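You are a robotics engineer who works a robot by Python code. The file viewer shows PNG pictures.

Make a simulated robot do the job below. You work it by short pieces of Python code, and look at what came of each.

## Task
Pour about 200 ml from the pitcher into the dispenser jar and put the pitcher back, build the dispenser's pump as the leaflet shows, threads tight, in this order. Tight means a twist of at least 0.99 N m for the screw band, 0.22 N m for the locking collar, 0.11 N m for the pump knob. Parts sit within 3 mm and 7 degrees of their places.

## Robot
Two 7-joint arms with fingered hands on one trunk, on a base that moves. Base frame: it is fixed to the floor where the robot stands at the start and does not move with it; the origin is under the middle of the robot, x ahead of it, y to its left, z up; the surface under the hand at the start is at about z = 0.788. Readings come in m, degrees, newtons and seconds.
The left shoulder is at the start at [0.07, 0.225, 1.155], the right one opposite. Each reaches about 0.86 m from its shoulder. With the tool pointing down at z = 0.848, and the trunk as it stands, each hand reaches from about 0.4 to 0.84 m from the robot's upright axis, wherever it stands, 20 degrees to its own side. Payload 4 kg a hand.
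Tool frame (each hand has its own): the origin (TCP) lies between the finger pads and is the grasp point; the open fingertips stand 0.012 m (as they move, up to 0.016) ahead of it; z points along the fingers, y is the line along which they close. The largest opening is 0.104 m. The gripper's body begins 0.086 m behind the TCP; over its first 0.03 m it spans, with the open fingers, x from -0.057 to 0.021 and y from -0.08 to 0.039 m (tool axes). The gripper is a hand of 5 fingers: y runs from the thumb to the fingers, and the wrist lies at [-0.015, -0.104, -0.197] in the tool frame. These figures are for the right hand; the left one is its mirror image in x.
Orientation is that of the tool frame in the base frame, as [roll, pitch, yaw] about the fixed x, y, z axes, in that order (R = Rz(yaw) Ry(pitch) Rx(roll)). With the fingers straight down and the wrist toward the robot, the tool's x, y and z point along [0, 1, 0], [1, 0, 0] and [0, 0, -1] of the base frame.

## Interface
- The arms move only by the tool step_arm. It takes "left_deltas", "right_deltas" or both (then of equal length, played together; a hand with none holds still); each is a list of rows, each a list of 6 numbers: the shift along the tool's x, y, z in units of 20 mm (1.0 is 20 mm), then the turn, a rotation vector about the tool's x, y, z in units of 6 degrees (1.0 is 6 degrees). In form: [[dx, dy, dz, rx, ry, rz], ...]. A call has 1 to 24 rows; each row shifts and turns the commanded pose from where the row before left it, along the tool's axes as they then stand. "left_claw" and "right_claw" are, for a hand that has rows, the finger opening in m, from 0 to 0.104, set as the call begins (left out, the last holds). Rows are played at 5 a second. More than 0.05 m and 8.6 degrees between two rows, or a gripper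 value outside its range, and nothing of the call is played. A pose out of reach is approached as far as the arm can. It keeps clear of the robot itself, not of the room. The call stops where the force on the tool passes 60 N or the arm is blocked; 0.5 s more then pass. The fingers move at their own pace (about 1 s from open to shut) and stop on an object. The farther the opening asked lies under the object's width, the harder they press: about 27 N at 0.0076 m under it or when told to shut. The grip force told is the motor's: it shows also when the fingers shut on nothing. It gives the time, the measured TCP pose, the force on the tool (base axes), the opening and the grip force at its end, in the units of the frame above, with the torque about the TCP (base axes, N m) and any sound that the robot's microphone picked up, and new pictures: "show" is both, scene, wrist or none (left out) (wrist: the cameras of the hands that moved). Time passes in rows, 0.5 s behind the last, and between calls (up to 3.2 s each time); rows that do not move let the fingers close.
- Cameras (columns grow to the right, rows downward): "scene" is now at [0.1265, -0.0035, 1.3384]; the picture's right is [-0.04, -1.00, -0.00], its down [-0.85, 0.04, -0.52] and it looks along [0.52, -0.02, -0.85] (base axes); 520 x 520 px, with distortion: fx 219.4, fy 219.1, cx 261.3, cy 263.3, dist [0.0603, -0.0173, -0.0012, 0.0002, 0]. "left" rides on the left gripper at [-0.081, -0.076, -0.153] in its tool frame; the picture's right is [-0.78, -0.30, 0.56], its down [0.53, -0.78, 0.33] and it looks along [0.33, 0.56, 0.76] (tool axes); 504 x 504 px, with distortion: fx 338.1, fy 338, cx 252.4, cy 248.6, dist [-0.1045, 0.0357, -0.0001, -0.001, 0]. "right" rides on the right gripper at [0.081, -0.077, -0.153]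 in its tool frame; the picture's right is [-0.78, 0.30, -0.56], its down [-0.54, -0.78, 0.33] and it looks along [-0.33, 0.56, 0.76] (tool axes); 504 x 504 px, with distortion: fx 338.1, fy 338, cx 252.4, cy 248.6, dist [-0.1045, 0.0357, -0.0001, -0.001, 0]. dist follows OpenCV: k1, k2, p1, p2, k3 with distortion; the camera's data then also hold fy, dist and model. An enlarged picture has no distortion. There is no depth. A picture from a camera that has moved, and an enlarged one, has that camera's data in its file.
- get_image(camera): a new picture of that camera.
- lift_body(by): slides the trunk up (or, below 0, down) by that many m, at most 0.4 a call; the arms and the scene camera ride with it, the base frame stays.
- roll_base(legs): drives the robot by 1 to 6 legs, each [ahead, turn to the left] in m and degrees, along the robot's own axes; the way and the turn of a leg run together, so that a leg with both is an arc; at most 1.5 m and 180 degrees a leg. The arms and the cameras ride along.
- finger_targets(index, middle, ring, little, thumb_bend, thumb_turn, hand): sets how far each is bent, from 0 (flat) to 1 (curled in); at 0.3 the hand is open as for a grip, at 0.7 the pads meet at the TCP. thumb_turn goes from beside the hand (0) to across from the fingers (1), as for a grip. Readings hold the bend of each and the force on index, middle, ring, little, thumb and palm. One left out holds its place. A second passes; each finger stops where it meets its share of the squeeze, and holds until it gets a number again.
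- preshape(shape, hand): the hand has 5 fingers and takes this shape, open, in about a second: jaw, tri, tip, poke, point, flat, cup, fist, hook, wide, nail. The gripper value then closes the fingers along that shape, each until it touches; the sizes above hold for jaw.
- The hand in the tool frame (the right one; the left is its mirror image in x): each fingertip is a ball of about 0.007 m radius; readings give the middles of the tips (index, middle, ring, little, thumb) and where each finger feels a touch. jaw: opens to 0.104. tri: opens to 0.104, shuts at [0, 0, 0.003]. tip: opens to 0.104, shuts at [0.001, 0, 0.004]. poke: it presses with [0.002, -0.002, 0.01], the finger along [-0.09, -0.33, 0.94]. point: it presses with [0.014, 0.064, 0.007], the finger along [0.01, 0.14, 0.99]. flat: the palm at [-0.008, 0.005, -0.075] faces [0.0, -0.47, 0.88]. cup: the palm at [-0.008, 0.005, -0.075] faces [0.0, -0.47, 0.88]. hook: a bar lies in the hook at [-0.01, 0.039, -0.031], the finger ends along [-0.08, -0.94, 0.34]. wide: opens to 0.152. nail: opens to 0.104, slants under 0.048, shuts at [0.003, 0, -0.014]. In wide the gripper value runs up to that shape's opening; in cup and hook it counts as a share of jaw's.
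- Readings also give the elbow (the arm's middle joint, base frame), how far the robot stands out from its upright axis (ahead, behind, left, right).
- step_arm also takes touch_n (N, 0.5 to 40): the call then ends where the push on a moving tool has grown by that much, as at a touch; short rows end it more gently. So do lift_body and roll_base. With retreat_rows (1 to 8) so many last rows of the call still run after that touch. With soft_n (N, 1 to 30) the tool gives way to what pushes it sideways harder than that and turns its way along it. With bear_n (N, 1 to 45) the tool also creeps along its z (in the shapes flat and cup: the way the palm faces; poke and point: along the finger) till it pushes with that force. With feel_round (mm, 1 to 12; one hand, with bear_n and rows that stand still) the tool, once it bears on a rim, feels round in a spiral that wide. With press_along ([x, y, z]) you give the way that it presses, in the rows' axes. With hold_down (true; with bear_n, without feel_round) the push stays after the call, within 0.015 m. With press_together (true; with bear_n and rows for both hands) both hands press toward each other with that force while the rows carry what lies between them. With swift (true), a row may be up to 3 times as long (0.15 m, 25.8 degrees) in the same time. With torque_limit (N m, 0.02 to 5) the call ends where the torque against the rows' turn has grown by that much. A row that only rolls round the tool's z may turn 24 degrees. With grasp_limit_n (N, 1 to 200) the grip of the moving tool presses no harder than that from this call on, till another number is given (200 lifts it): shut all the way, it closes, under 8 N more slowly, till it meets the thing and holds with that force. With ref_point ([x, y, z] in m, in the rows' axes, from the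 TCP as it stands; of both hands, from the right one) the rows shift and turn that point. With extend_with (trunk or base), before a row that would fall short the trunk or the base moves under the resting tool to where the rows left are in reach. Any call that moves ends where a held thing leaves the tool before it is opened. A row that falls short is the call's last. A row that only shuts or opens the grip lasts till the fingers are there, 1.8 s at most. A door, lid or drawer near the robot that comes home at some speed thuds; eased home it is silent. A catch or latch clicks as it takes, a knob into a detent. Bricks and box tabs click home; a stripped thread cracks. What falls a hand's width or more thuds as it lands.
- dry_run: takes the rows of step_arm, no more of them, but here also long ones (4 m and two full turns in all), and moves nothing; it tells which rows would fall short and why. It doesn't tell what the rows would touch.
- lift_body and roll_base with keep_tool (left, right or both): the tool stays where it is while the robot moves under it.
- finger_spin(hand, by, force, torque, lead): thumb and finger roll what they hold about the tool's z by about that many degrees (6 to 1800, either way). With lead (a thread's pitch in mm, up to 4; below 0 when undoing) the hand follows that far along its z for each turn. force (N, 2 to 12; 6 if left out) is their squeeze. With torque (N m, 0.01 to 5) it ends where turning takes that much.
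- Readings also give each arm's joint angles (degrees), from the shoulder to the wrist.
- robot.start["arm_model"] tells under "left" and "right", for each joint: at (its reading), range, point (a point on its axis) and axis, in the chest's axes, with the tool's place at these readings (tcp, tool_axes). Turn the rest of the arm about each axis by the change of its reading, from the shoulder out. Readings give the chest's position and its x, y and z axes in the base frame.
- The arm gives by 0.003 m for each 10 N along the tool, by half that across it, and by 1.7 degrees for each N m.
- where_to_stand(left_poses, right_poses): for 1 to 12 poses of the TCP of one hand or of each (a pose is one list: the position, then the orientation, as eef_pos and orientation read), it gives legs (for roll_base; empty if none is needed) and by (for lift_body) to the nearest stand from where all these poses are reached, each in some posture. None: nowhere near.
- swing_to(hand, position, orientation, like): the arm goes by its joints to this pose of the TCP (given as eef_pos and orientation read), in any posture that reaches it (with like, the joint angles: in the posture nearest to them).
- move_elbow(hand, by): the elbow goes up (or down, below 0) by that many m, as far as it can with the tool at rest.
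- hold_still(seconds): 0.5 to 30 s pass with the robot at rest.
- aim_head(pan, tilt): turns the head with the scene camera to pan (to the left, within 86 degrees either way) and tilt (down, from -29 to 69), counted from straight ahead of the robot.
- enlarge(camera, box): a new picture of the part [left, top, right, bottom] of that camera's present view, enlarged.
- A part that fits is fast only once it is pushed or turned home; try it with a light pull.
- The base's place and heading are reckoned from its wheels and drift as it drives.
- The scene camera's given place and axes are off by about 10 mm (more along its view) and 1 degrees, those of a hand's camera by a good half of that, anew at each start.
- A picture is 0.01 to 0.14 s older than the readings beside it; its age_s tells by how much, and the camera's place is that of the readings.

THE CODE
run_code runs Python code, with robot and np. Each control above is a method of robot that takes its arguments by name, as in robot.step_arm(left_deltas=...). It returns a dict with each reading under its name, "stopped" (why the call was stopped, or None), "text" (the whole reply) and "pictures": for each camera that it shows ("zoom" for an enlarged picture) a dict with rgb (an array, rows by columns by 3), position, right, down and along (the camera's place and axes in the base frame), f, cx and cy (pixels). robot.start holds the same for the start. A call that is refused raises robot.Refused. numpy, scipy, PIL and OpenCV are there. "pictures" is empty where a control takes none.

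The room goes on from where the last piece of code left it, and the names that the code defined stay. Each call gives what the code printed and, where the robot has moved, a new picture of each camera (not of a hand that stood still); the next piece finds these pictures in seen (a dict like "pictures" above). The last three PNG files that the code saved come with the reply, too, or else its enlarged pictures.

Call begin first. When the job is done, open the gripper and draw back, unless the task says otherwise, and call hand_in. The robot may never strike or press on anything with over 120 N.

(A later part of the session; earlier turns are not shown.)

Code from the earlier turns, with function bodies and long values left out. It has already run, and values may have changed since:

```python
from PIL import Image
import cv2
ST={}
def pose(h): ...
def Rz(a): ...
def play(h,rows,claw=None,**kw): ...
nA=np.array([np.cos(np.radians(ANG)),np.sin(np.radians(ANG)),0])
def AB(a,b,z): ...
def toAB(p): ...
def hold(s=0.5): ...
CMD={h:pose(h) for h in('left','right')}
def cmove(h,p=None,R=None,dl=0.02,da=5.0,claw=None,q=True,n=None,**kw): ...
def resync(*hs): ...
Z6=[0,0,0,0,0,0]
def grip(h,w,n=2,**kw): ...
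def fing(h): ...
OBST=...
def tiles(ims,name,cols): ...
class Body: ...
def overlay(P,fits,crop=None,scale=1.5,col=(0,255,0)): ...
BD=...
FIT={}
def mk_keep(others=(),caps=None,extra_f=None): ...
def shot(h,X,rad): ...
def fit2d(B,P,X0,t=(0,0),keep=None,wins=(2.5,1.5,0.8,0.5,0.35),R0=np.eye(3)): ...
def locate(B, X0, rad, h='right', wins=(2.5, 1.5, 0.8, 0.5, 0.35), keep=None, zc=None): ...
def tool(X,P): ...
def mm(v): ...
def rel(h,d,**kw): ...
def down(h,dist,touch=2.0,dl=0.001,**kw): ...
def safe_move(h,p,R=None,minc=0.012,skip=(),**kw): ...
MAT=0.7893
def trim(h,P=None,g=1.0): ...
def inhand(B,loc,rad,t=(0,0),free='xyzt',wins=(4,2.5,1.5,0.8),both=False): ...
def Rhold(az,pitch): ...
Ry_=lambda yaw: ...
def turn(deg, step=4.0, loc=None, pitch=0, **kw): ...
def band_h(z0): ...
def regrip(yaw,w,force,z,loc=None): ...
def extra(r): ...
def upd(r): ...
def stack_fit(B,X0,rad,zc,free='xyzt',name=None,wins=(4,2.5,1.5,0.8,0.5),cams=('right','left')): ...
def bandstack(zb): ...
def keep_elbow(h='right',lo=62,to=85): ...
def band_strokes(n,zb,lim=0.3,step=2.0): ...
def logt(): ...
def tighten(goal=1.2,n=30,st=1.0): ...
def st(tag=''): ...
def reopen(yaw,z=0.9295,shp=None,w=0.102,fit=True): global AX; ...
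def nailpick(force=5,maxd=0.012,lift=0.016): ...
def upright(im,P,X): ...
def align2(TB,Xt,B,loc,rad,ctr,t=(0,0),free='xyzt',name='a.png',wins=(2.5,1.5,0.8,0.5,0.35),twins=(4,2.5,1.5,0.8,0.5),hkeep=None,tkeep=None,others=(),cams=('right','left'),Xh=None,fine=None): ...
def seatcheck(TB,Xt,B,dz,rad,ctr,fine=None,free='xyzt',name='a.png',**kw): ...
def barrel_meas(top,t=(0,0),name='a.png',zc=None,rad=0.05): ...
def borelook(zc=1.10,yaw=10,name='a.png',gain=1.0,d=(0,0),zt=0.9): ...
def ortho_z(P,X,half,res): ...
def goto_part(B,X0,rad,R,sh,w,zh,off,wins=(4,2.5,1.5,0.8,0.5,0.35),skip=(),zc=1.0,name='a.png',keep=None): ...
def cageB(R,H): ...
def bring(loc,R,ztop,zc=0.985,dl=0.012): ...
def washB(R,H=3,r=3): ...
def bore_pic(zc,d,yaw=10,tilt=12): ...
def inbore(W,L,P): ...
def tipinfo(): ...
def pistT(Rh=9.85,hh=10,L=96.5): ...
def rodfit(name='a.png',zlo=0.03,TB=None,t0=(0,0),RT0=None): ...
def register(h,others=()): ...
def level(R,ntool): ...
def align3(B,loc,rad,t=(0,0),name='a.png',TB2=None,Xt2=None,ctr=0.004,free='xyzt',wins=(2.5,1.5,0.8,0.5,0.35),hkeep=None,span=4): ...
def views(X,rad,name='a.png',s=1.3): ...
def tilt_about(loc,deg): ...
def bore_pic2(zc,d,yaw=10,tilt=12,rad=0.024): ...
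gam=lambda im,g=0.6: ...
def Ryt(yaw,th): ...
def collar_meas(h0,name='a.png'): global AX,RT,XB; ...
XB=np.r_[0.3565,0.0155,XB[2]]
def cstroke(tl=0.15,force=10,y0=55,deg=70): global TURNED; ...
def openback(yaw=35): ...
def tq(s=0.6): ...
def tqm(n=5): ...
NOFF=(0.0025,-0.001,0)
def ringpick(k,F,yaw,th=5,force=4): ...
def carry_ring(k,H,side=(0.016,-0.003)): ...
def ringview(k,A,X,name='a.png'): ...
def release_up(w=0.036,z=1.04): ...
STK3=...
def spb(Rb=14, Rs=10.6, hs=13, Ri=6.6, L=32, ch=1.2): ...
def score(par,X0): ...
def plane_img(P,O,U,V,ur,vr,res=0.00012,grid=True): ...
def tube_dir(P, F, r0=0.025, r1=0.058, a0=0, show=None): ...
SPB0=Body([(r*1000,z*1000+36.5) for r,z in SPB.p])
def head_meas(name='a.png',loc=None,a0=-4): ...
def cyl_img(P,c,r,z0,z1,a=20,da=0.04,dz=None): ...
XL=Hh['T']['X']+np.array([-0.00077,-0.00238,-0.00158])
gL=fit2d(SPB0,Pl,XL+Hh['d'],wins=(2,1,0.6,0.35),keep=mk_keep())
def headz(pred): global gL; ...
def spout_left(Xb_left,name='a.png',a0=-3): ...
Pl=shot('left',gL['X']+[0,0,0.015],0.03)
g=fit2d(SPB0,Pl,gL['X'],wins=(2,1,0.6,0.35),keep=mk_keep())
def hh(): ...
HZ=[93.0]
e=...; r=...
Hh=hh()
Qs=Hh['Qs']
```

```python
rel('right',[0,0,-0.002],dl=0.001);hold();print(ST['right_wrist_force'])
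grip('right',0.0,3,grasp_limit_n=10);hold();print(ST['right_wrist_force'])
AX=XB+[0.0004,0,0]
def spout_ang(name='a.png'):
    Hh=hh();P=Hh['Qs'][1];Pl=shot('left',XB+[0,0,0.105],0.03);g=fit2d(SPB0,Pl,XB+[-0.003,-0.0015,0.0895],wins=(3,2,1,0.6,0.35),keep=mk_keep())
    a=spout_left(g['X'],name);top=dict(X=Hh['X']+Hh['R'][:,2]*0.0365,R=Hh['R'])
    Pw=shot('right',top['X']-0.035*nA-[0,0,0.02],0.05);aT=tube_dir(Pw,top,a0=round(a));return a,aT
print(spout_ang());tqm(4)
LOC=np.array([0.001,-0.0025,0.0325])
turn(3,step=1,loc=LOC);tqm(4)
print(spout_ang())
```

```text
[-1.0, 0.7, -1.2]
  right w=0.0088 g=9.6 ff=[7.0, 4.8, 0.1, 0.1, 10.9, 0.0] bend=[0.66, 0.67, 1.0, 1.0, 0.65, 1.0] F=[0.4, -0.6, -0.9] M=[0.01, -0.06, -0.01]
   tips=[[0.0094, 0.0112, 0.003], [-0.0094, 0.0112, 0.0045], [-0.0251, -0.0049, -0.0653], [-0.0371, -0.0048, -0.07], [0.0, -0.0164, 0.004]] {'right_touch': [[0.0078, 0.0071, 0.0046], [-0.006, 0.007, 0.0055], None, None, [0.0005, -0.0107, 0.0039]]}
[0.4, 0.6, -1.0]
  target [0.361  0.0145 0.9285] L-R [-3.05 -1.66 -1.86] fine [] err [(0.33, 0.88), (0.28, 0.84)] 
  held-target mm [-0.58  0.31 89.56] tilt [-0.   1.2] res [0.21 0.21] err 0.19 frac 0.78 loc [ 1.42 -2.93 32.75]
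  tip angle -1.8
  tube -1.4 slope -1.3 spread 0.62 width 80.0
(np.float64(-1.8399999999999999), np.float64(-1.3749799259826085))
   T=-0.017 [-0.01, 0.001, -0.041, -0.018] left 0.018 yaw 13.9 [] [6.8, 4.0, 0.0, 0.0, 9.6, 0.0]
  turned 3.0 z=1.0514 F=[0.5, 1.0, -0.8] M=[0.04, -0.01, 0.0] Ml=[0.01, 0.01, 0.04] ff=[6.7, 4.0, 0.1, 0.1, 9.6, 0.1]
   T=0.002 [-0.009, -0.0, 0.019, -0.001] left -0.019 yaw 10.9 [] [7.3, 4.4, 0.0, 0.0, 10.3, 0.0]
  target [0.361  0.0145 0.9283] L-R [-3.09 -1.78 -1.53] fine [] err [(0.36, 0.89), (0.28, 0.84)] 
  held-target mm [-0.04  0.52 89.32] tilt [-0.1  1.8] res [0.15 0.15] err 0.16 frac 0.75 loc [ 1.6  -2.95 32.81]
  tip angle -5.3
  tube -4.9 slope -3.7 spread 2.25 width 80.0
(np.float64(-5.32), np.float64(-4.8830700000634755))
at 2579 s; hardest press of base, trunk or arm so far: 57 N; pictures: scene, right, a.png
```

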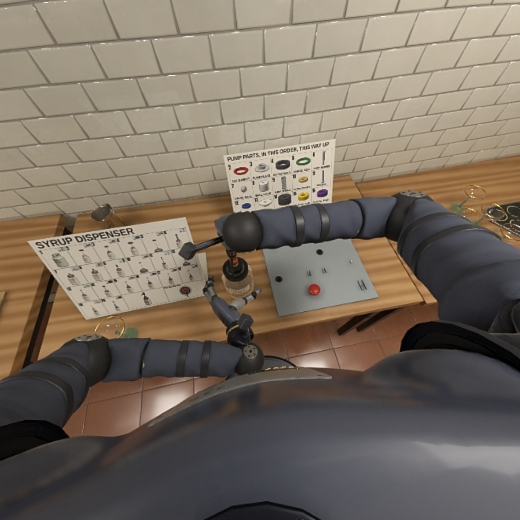

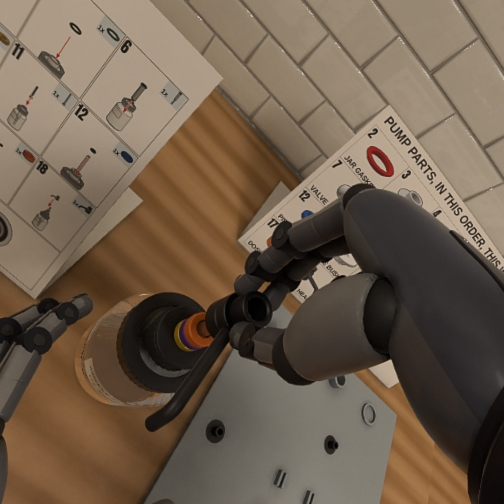

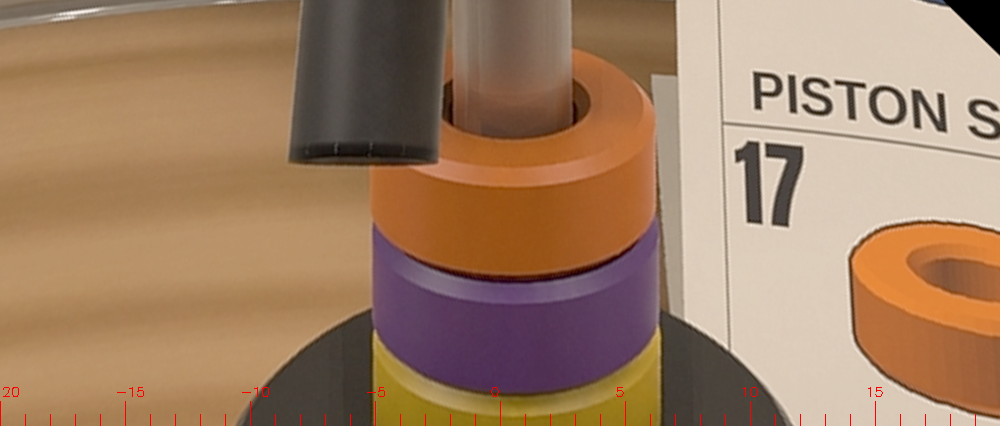

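```python
turn(-1.4,step=1.4,loc=LOC)
r=play('right',[Z6]*4,claw=0.04);print(extra(r));fing('right')
resync('right');p,R=CMD['right']
cmove('right',p+[0,0,0.035],R,dl=0.005,touch_n=3)
HZ[0]=89.0
print(spout_ang('b.png'))
Hh=hh();Qs=Hh['Qs'];tiles([overlay(Qs[0],[Hh,Hh['T']],scale=1.5),upright(overlay(Qs[1],[Hh,Hh['T']],scale=1.5),Qs[1],XB)],'a.png',2)
```

```text
turned -1.2 z=1.0518 F=[0.5, -0.4, -2.0] M=[-0.02, 0.02, -0.01] Ml=[-0.01, 0.02, 0.01] ff=[7.3, 4.3, 0.0, 0.0, 10.2, 0.0]
[]
  right w=0.0411 g=0.0 ff=[0.0, 0.0, 0.1, 0.0, 0.0, 0.0] bend=[0.55, 0.55, 0.95, 0.96, 0.54, 1.0] F=[0.0, 0.8, 0.2] M=[-0.05, -0.03, 0.01]
   tips=[[0.0093, 0.0268, 0.0034], [-0.0084, 0.0273, 0.0043], [-0.0249, -0.0075, -0.0555], [-0.0365, -0.0077, -0.0618], [0.0002, -0.0284, 0.0025]] {}
  target [0.36   0.0143 0.9289] L-R [-1.81 -1.6  -2.39] fine [] err [(0.33, 0.84), (0.27, 0.83)] 
  held-target mm [ 0.11 -0.09 87.43] tilt [0.8 0.7] res [0.03 0.03] err 0.23 frac 0.77 loc [ 1.84 -5.02 68.45]
  tip angle -5.3
  tube -3.5 slope -12.0 spread 3.48 width 80.0
(np.float64(-5.32), np.float64(-3.4724745577872067))
  target [0.3601 0.0143 0.9288] L-R [-1.84 -1.55 -2.35] fine [] err [(0.33, 0.84), (0.28, 0.84)] 
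  held-target mm [ 0.07 -0.11 87.47] tilt [0.8 0.8] res [0.14 0.14] err 0.23 frac 0.76 loc [ 1.84 -4.98 68.45]
at 2585 s; hardest press of base, trunk or arm so far: 57 N; pictures: scene, right, b.png, a.png
```

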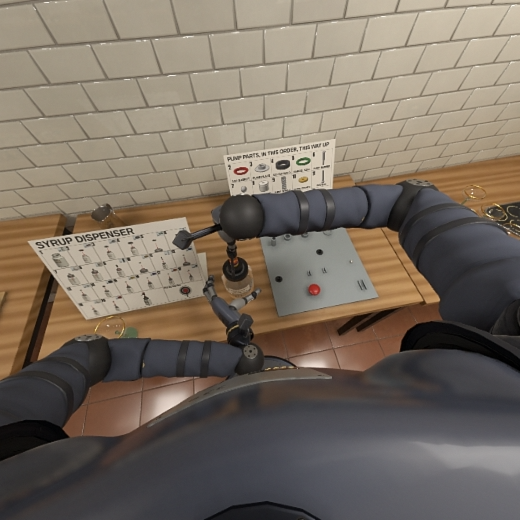

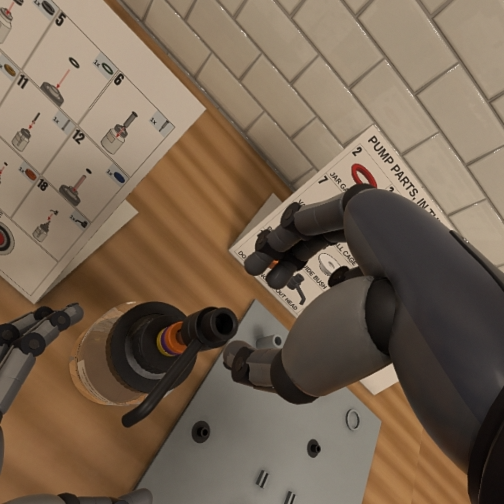

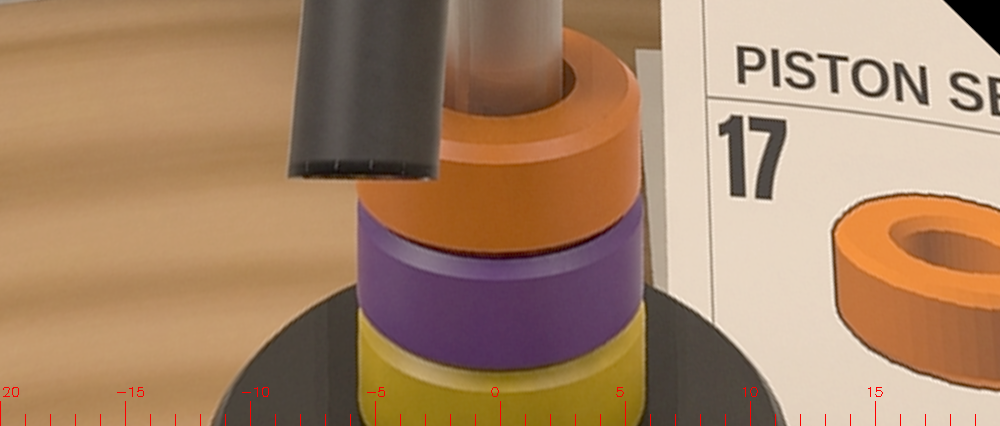

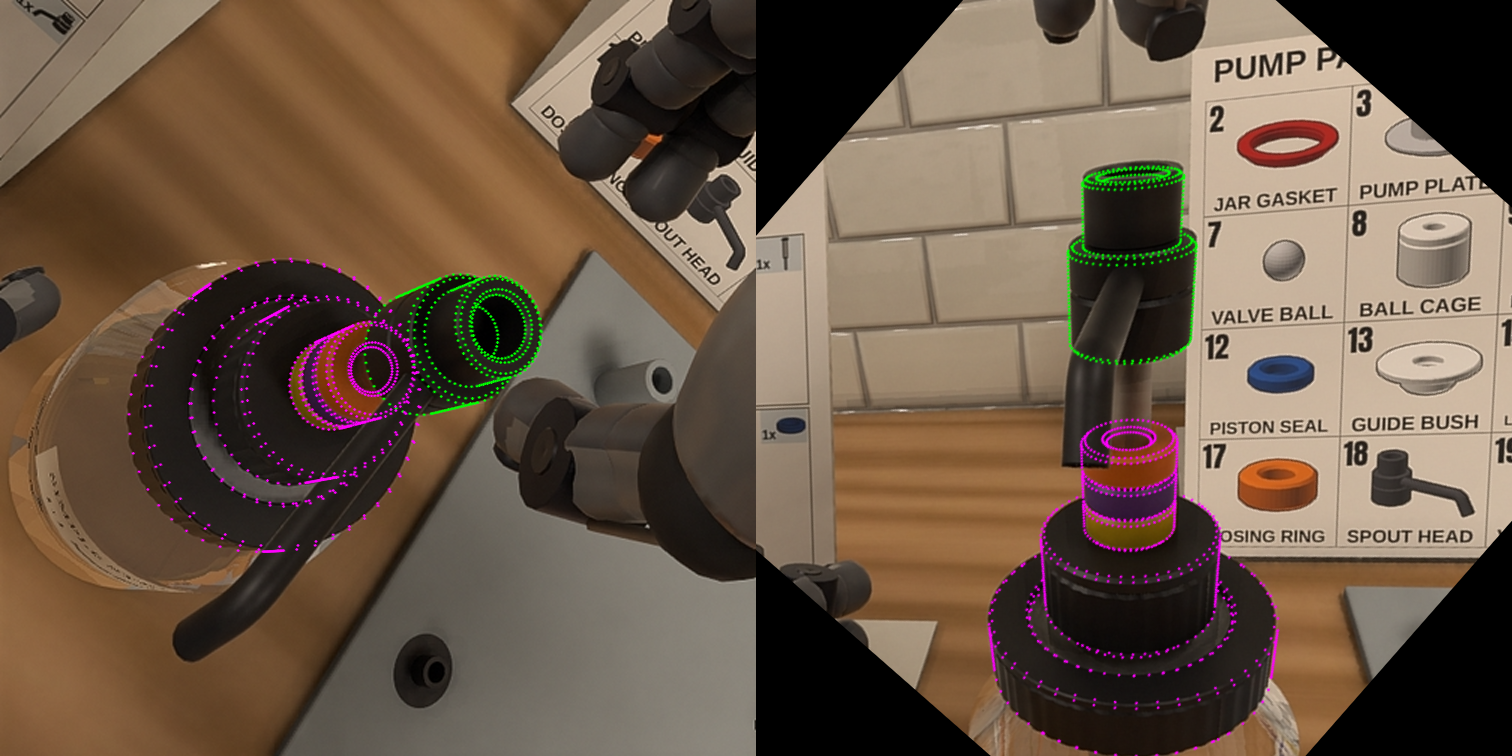

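```python
SPB1=Body([(0,0),(12.8,0),(14,1.2),(14,22.7),(13.2,23.5),(10.6,23.5),(10.6,36.7),(9.8,37.5),(7.6,37.5),(6.6,36.5),(6.6,25.5),(0,25.5)])
OBST['rod']=(*toAB(XB)[:2],0.015,1.055);OBST['spout']=(0.521,-0.468,0.018,0.797);OBST['tube1']=(*toAB(XB-0.035*nA)[:2],0.012,1.037);OBST['tube2']=(*toAB(XB-0.065*nA)[:2],0.012,1.037)
resync('right')
safe_move('right',AB(0.42,-0.22,1.09),Ry_(10),dl=0.015,minc=0.005);keep_elbow()
safe_move('right',AB(0.40,-0.42,0.98),Ry_(10),dl=0.02,minc=0.005);keep_elbow()
print(type(BD['ball2']))
X0=np.r_[FIT['ball2']['X'][:2],MAT]
F=goto_part(BD['ball2'],X0,0.025,Ry_(10),'nail',0.025,0.815,NOFF,zc=0.96,wins=(3,2,1.2,0.8,0.5))
fing('right');print(mm(tool(F['X'],F['P'])))
```

```text
<class 'Ball'>
  located [ 0.3596 -0.502   0.7893] shift [-0.01  0.74  0.  ] err 0.08 frac 1.00 q [30.0, 64.9, -77.9, 76.6, 32.8, -6.2, 44.7]
  right w=0.0251 g=0.1 ff=[0.0, 0.1, 0.1, 0.0, 0.0, 0.1] bend=[0.71, 0.93, 0.95, 0.96, 0.5, 1.0] F=[0.5, 0.8, 0.5] M=[-0.04, -0.03, -0.03]
   tips=[[0.0022, 0.0194, -0.014], [-0.009, -0.0034, -0.0473], [-0.0251, -0.0063, -0.0553], [-0.0359, -0.0086, -0.0608], [0.003, -0.0194, -0.014]] {}
[ 3.13 -2.02 24.77]
at 2598 s; hardest press of base, trunk or arm so far: 57 N; pictures: scene, right, a.png
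```

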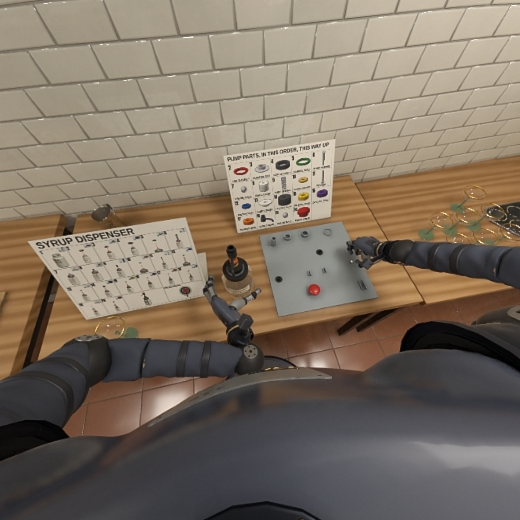

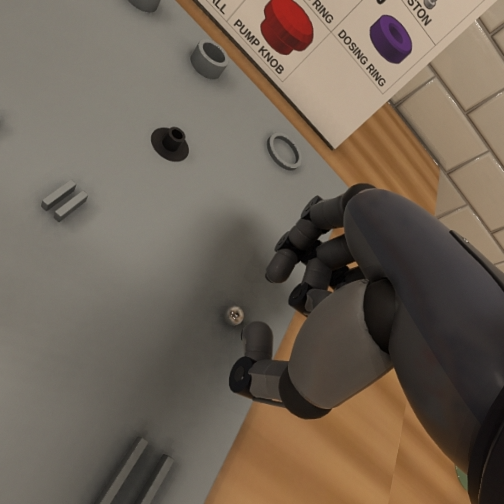

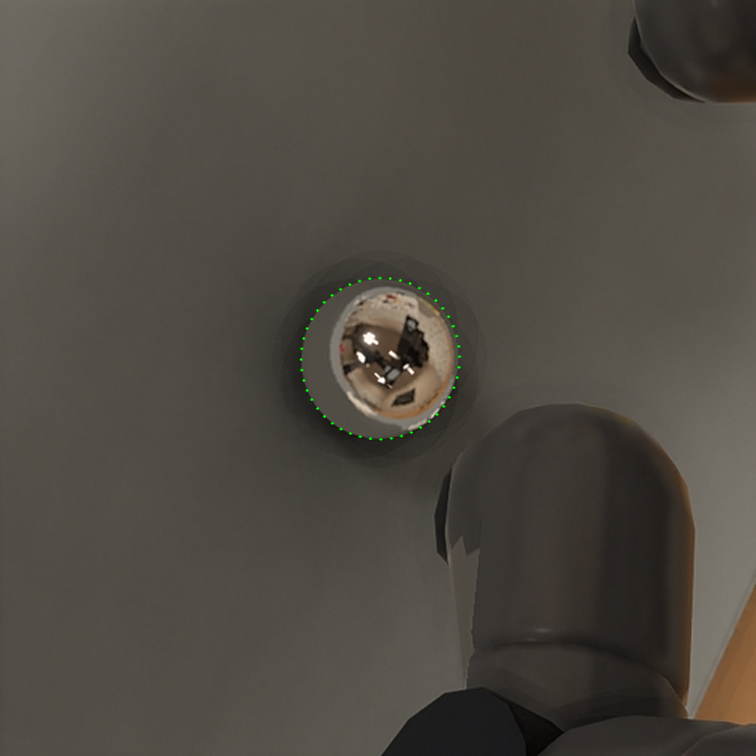

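```python
R=Ry_(-5);loc=np.array([0.0027,-0.0005,-0.0075]);X=F['X'];B=BD['ball2']
cmove('right',X+[0,0,0.018]-R@loc,R,dl=0.005,da=2);hold()
F2=locate(B,X,0.025);trim('right',F2['P'],0.6)
P=F2['P'];d=F2['X']-(P['tp']+P['tR']@loc);print('  off',mm(d),F2['err'],F2['frac'])
rel('right',[d[0],d[1],d[2]+0.004],dl=0.004);hold()
for i in range(2):
    F3=locate(B,F2['X'],0.025);P=F3['P'];d=F3['X']-(P['tp']+P['tR']@loc);print('  off',mm(d),F3['err'],F3['frac'])
    if 0.0003<np.linalg.norm(d[:2])<0.004: rel('right',[d[0],d[1],0],dl=0.002);hold()
    else: break
hit=down('right',0.010,touch=2.0,dl=0.001);hold()
F3=locate(B,F2['X'],0.025);P=F3['P'];print(mm(tool(F3['X'],P)),F3['frac']);fing('right')
Image.fromarray(overlay(F3['P'],[F3])).save('a.png')
```

```text
off [  0.2    0.89 -17.88] 0.06830767550341421 0.9861111111111112
  off [-0.26 -0.03 -3.98] 0.0815208699846843 1.0
   ['stopped in row 7 (right hand): the force on the tool changed by as much as was asked; the commanded pose now l']
  down: hit=True z=0.7811 F=[0.1, 0.0, 0.9] ff=[0.1, 0.0, 0.0, 0.1, 0.3, 0.0]
[ 2.58 -1.09 -7.82] 0.9861111111111112
  right w=0.0257 g=0.0 ff=[0.0, 0.1, 0.0, 0.0, 0.4, 0.0] bend=[0.71, 0.93, 0.95, 0.96, 0.5, 1.0] F=[-0.3, -0.6, -0.1] M=[-0.03, -0.01, 0.01]
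   tips=[[0.0022, 0.0194, -0.014], [-0.009, -0.0034, -0.0473], [-0.0251, -0.0063, -0.0553], [-0.0359, -0.0086, -0.0608], [0.0022, -0.0201, -0.0155]] {'right_touch': [None, None, None, None, [0.0023, -0.0199, -0.0075]]}
at 2605 s; hardest press of base, trunk or arm so far: 57 N; pictures: scene, right, a.png
```

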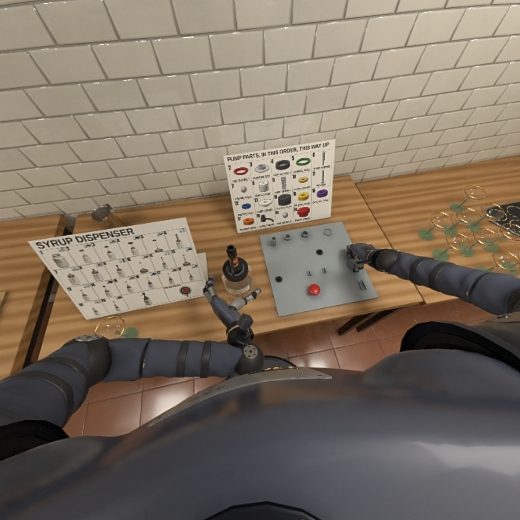

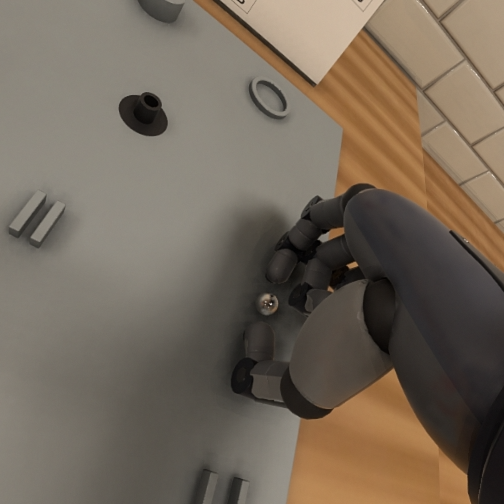

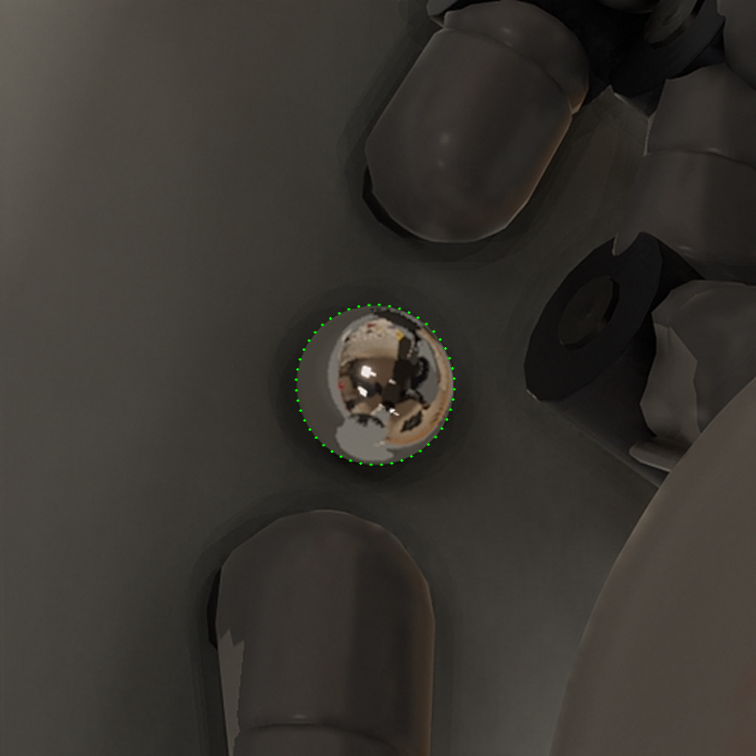

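```python
r=play('right',[Z6]*2,bear_n=3);print(pose('right')[0],ST['right_wrist_force'])
r=play('right',[Z6]*5,claw=0.0,grasp_limit_n=4,bear_n=3);print(pose('right')[0]);fing('right')
CMD['right']=(np.r_[CMD['right'][0][:2],pose('right')[0][2]],CMD['right'][1])
rel('right',[0,0,0.016],dl=0.008);hold();fing('right')
H=inhand(B,loc,0.022,free='xyz',wins=(2.5,1.5,0.8));Image.fromarray(overlay(H['P'],[H])).save('a.png')
```

```text
[ 0.4561 -0.4207  0.7811] [-0.7, -0.1, 2.8]
[ 0.4578 -0.4188  0.7807]
  right w=0.0085 g=4.7 ff=[5.3, 0.1, 0.0, 0.0, 4.6, 0.1] bend=[0.75, 0.95, 0.97, 0.98, 0.5, 1.0] F=[0.0, -0.3, 4.0] M=[0.05, -0.01, -0.04]
   tips=[[0.0043, 0.0105, -0.0134], [-0.009, -0.0037, -0.0511], [-0.0243, -0.0065, -0.0589], [-0.0365, -0.0076, -0.0648], [0.0035, -0.0128, -0.0149]] {'right_touch': [[0.0039, 0.0092, -0.0111], None, None, None, [0.002, -0.01, -0.0121]]}
  right w=0.0078 g=3.2 ff=[2.7, 0.1, 0.1, 0.1, 2.7, 0.1] bend=[0.75, 0.97, 0.99, 1.0, 0.5, 1.0] F=[0.3, -0.4, 0.8] M=[-0.01, -0.03, 0.03]
   tips=[[0.0043, 0.0105, -0.0134], [-0.009, -0.0033, -0.0542], [-0.0248, -0.0062, -0.0611], [-0.0363, -0.0063, -0.0668], [0.0035, -0.0128, -0.0149]] {'right_touch': [[0.0032, 0.0052, -0.0129], None, None, None, [0.002, -0.0072, -0.0142]]}
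  in hand [ 1.79 -1.41 -7.06] tilt [0. 0.] err 0.033 frac 0.98
at 2608 s; hardest press of base, trunk or arm so far: 57 N; pictures: scene, right, a.png
```

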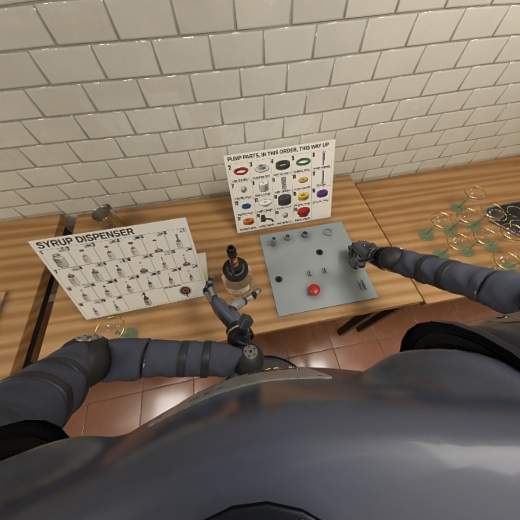

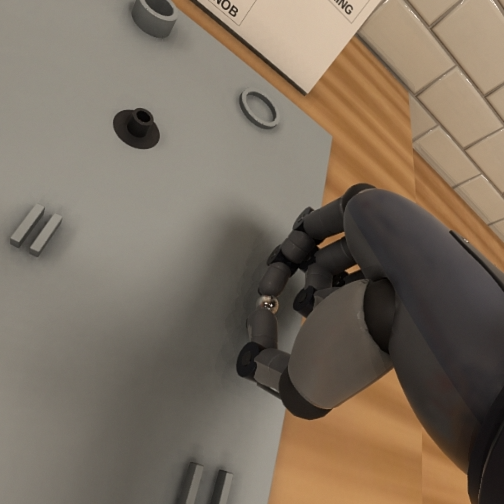

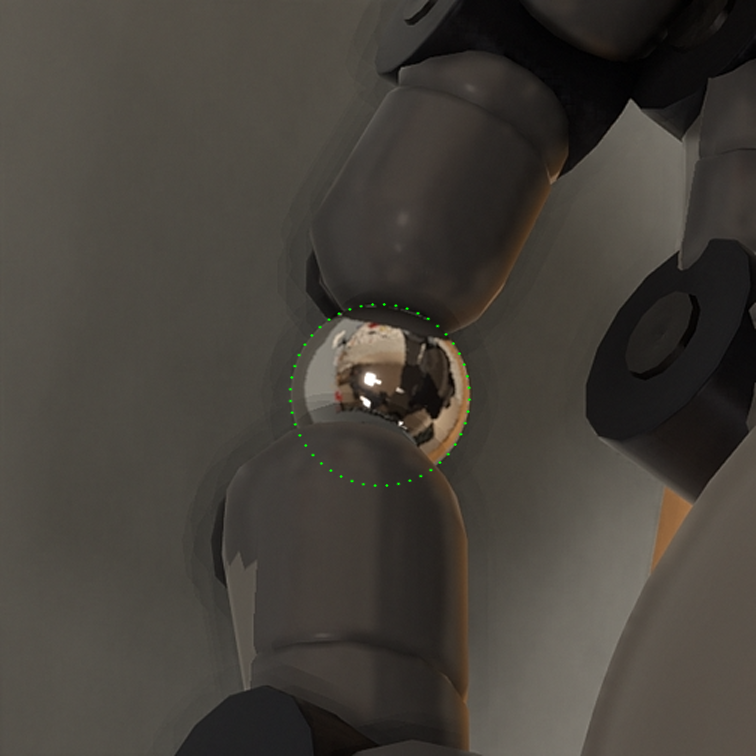

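```python
hold(4);H2=inhand(B,H['loc'],0.022,free='xyz',wins=(1.5,0.8));fing('right')
rel('right',[0.004,0.004,0.004],dl=0.008);rel('right',[-0.004,-0.004,-0.004],dl=0.008)
hold(4);H2=inhand(B,H['loc'],0.022,free='xyz',wins=(1.5,0.8));fing('right')
Image.fromarray(overlay(H2['P'],[H2])).save('a.png')
```

```text
in hand [ 1.73 -1.37 -6.97] tilt [0. 0.] err 0.035 frac 0.96
  right w=0.0078 g=3.0 ff=[2.7, 0.0, 0.1, 0.0, 2.7, 0.1] bend=[0.75, 0.97, 0.99, 1.0, 0.5, 1.0] F=[-0.4, -0.5, -0.4] M=[0.01, 0.03, -0.01]
   tips=[[0.0043, 0.0105, -0.0134], [-0.009, -0.0033, -0.0542], [-0.0248, -0.0062, -0.0611], [-0.0363, -0.0063, -0.0668], [0.0035, -0.0128, -0.0149]] {'right_touch': [[0.0028, 0.005, -0.0132], None, None, None, [0.002, -0.0067, -0.014]]}
  in hand [ 1.73 -1.36 -6.98] tilt [0. 0.] err 0.030 frac 0.98
  right w=0.0078 g=2.8 ff=[2.7, 0.0, 0.0, 0.1, 2.8, 0.1] bend=[0.75, 0.97, 0.99, 1.0, 0.5, 1.0] F=[-0.5, -0.3, -0.3] M=[0.0, -0.01, -0.01]
   tips=[[0.0043, 0.0105, -0.0134], [-0.009, -0.0033, -0.0542], [-0.0248, -0.0062, -0.0611], [-0.0363, -0.0063, -0.0668], [0.0035, -0.0128, -0.0149]] {'right_touch': [[0.0029, 0.0049, -0.0128], None, None, None, [0.0021, -0.0075, -0.0134]]}
at 2617 s; hardest press of base, trunk or arm so far: 57 N; pictures: scene, a.png
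```

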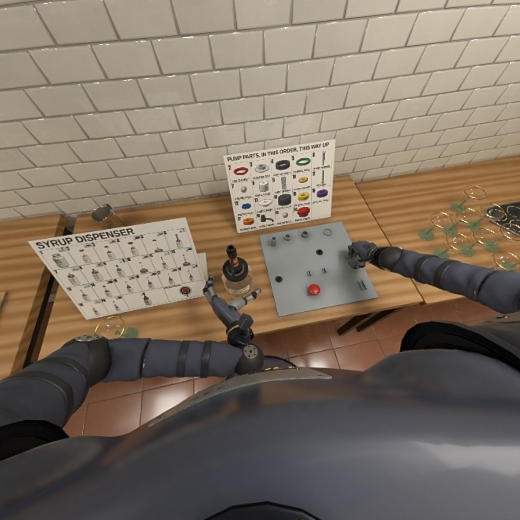

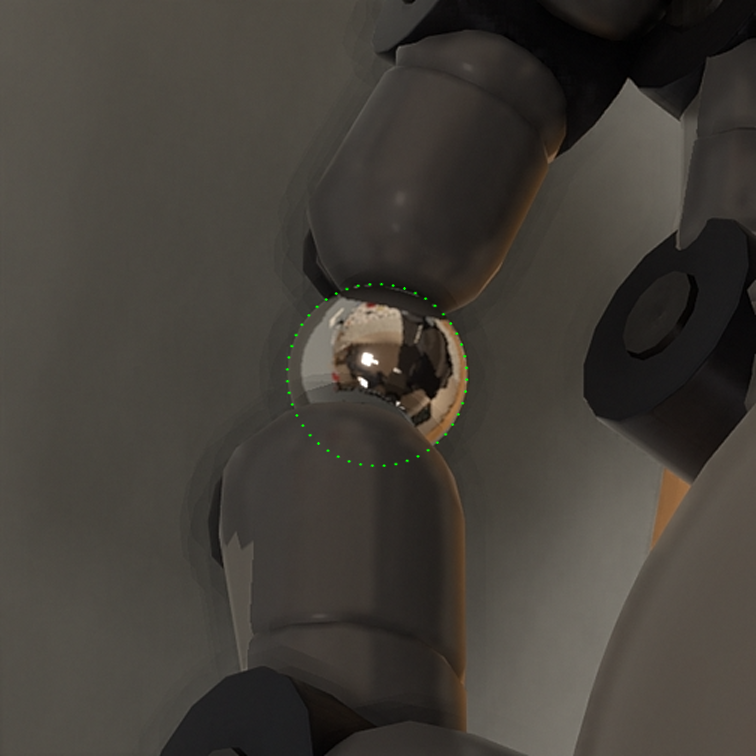

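```python
locb=H2['loc'].copy();R=Ry_(35)
safe_move('right',AB(0.39,-0.44,0.84),Ry_(-5),minc=-1,dl=0.01)
safe_move('right',AB(0.42,-0.25,0.90),Ry_(5),minc=0.005,dl=0.012);keep_elbow()
safe_move('right',AB(0.42,-0.2,1.065),R,minc=0.005,dl=0.012,da=3);keep_elbow()
HT=XB+[0.0002,0,0.1255]
pt=HT+[0.014,-0.012,0.009]-R@locb
safe_move('right',np.r_[pt[:2],1.065],R,minc=-1,dl=0.01);keep_elbow()
cmove('right',pt,R,dl=0.004);fing('right')
HTB=Body([(r*1000,z*1000-37.5) for r,z in SPB1.p])
A=align3(B,locb,0.035,TB2=HTB,Xt2=HT,ctr=-0.002,free='xyz',span=3)
```

```text
elbow up 0.11 [] 85
  right w=0.0078 g=2.7 ff=[2.5, 0.0, 0.0, 0.0, 2.5, 0.0] bend=[0.75, 0.97, 0.99, 1.0, 0.5, 1.0] F=[-0.4, 0.4, -0.1] M=[-0.01, 0.0, 0.0]
   tips=[[0.0043, 0.0105, -0.0134], [-0.009, -0.0033, -0.0542], [-0.0248, -0.0062, -0.0611], [-0.0363, -0.0063, -0.0668], [0.0035, -0.0128, -0.0149]] {'right_touch': [[0.0032, 0.0048, -0.0134], None, None, None, [0.0025, -0.0067, -0.0136]]}
  search [(0.48, -3.0), (0.25, -2.0), (0.19, 2.0), (0.11, 3.0)]
  stack [0.3598 0.0143 0.9293] L-R [-1.73 -1.09 -2.5 ] [(0.19, 0.63), (0.19, 0.83), (0.14, 0.93), (0.15, 0.82)] top [ -0.58  -0.5  125.31] res [0.06 0.06] 
  held-top mm [ 12.36 -11.22   7.86] tilt [0. 0.] res [0.07 0.07] err 0.15 frac 0.63 loc [ 1.12 -2.52 -6.71]
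at 2633 s; hardest press of base, trunk or arm so far: 57 N; pictures: scene, right, a.png
```

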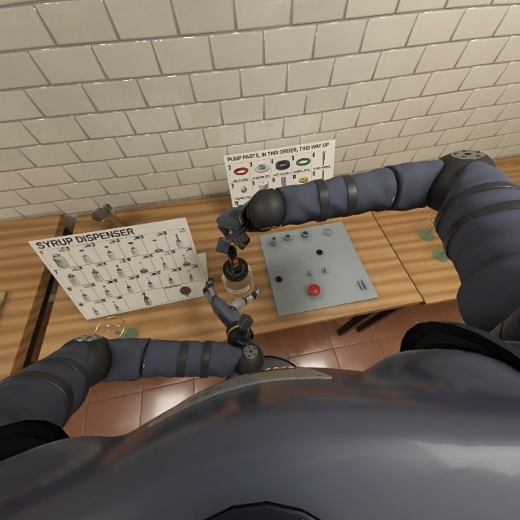

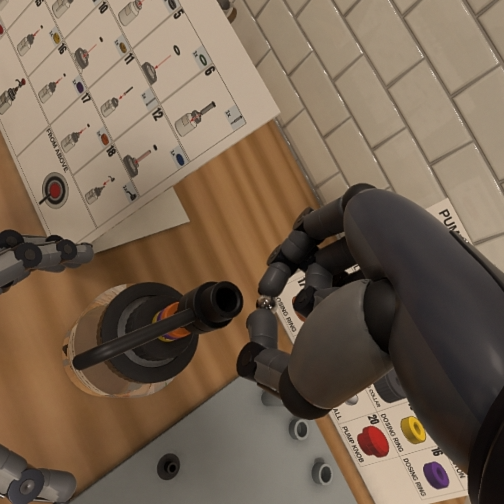

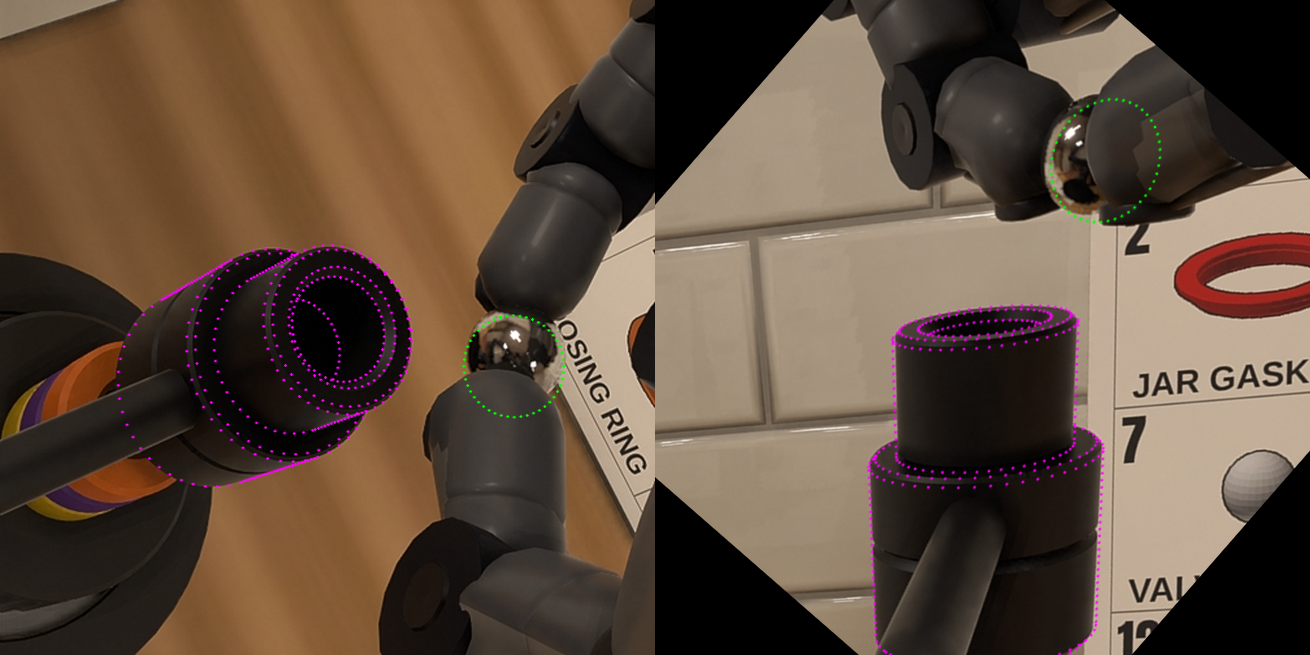

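```python
P=A['P'];Xr=A['T']['X'];d=P['tp']+P['tR']@locb-Xr;print(mm(d))
rel('right',[-d[0],-d[1],0],dl=0.003);rel('right',[0,0,0.0025-d[2]],dl=0.002);hold()
def ballview(name='a.png'):
    Ps=[shot(h,Xr+[0,0,0.003],0.022) for h in('right','left')]
    g=fit2d(HTB,Ps[0],Xr,wins=(2,1.2,0.6,0.4),keep=mk_keep());Xb=Ps[0]['tp']+Ps[0]['tR']@locb;print('ball-top',mm(Xb-g['X']),mm(g['X']-Xr),g['frac'])
    tiles([overlay(Ps[0],[dict(B=B,X=Xb,R=np.eye(3)),dict(B=HTB,X=g['X'],R=np.eye(3))],scale=1.3),upright(cv2.resize(np.asarray(Ps[1]['rgb']),None,fx=1.3,fy=1.3),Ps[1],Xr)],name,2);return Xb-g['X']
d=ballview()
```

```text
[14.78 -9.78  5.53]
ball-top [0.06 0.2  2.92] [-0.1  -0.78 -0.09] 0.78
at 2636 s; hardest press of base, trunk or arm so far: 57 N; pictures: scene, right, a.png
```

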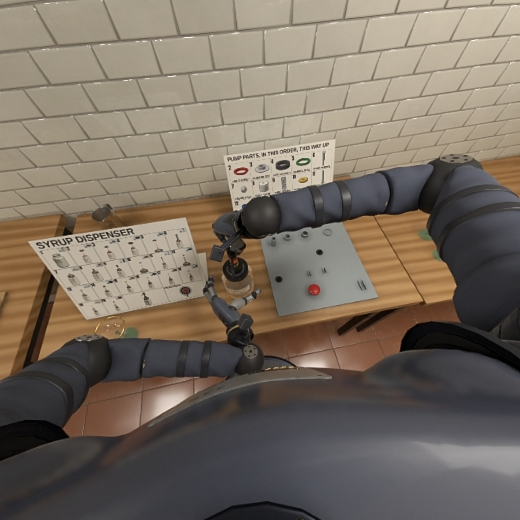

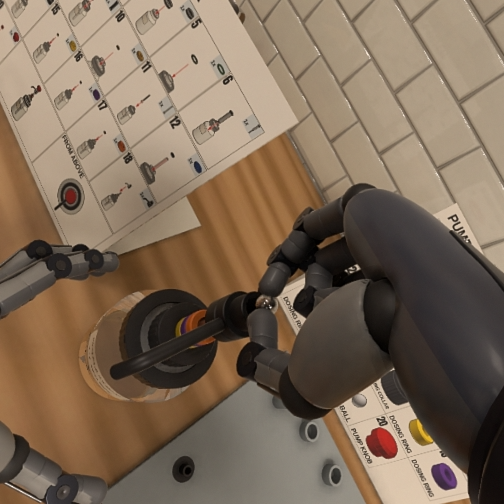

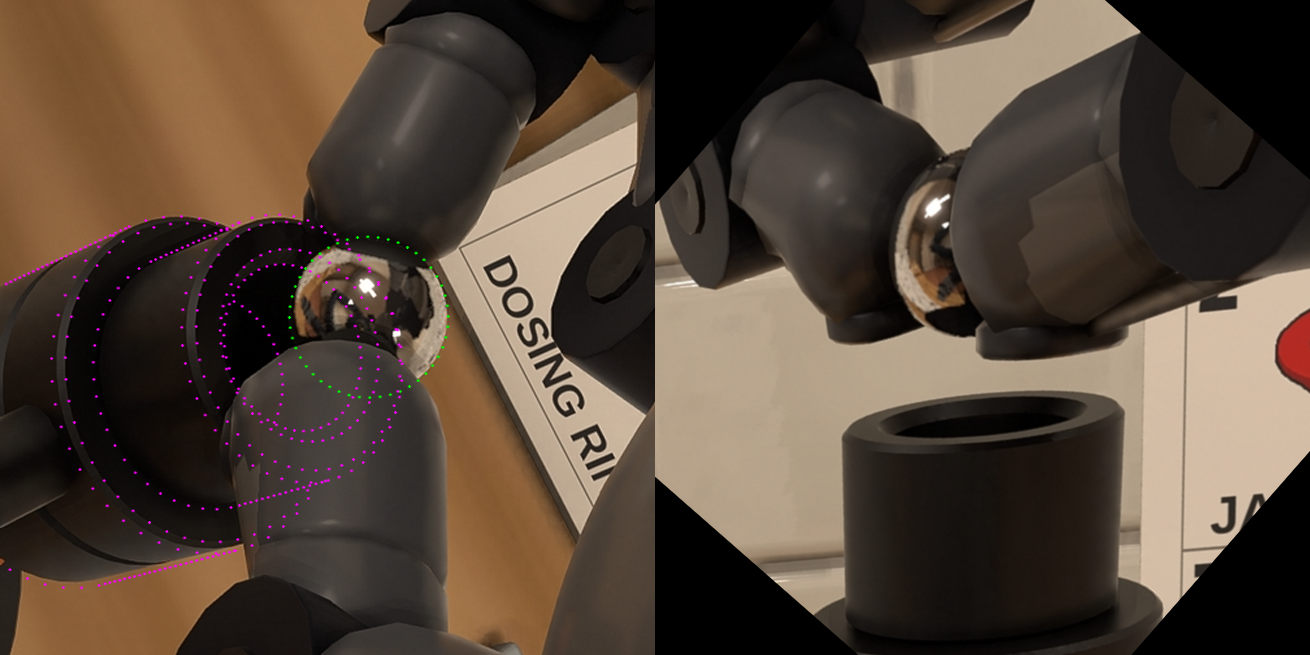

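```python
rel('right',[0.0012,-0.0006,0],dl=0.002)
hit=down('right',0.0038,touch=1.5,dl=0.001);hold()
d=ballview()
```

```text
down: hit=False z=1.0468 F=[-0.6, -0.3, -0.9] ff=[2.5, 0.0, 0.0, 0.0, 2.5, 0.0]
ball-top [ 2.08 -0.59 -1.64] [ 0.01 -0.36  0.  ] 0.7853107344632768
at 2638 s; hardest press of base, trunk or arm so far: 57 N; pictures: scene, right, a.png
```

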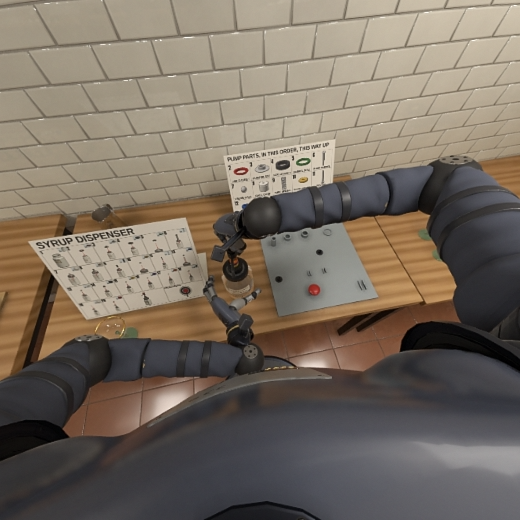

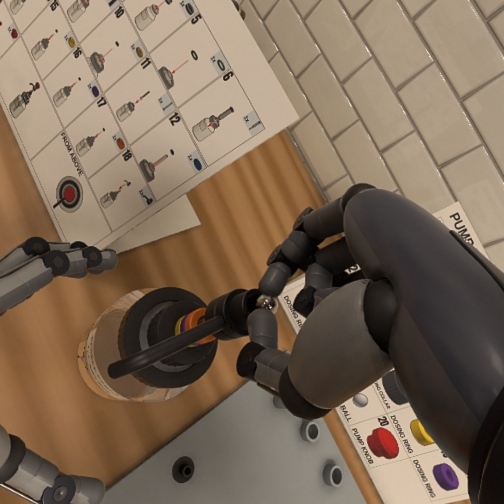

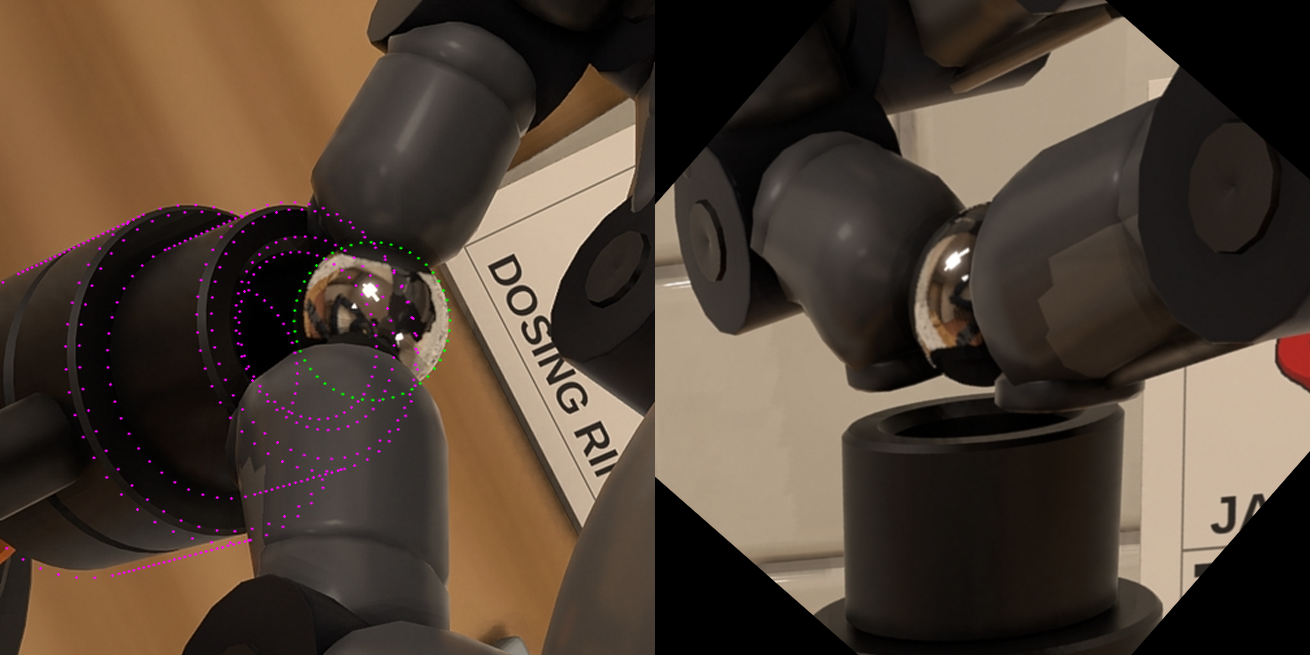

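```python
rel('right',[-0.0002,0.0004,-0.0006],dl=0.001)
r=play('right',[Z6]*4,claw=0.020);print(extra(r));fing('right');hold()
Ps=views(Xr+[0,0,0.002],0.022,'b.png')
rel('right',[0,0,0.025],dl=0.005)
play('right',[Z6]*2,claw=0.045)
rel('right',[0.03,-0.015,0.0],dl=0.008);hold()
Ps=views(Xr+[0,0,-0.005],0.025,'a.png')
```

```text
[]
  right w=0.0205 g=0.0 ff=[0.1, 0.0, 0.0, 0.0, 0.0, 0.0] bend=[0.72, 0.93, 0.96, 0.97, 0.5, 1.0] F=[0.3, -0.1, -0.2] M=[-0.01, 0.0, 0.01]
   tips=[[0.0028, 0.0179, -0.0122], [-0.0093, -0.0038, -0.0466], [-0.0247, -0.008, -0.0565], [-0.0373, -0.0081, -0.0618], [0.0029, -0.0186, -0.0155]] {}
at 2644 s; hardest press of base, trunk or arm so far: 57 N; pictures: scene, right, b.png, a.png
```

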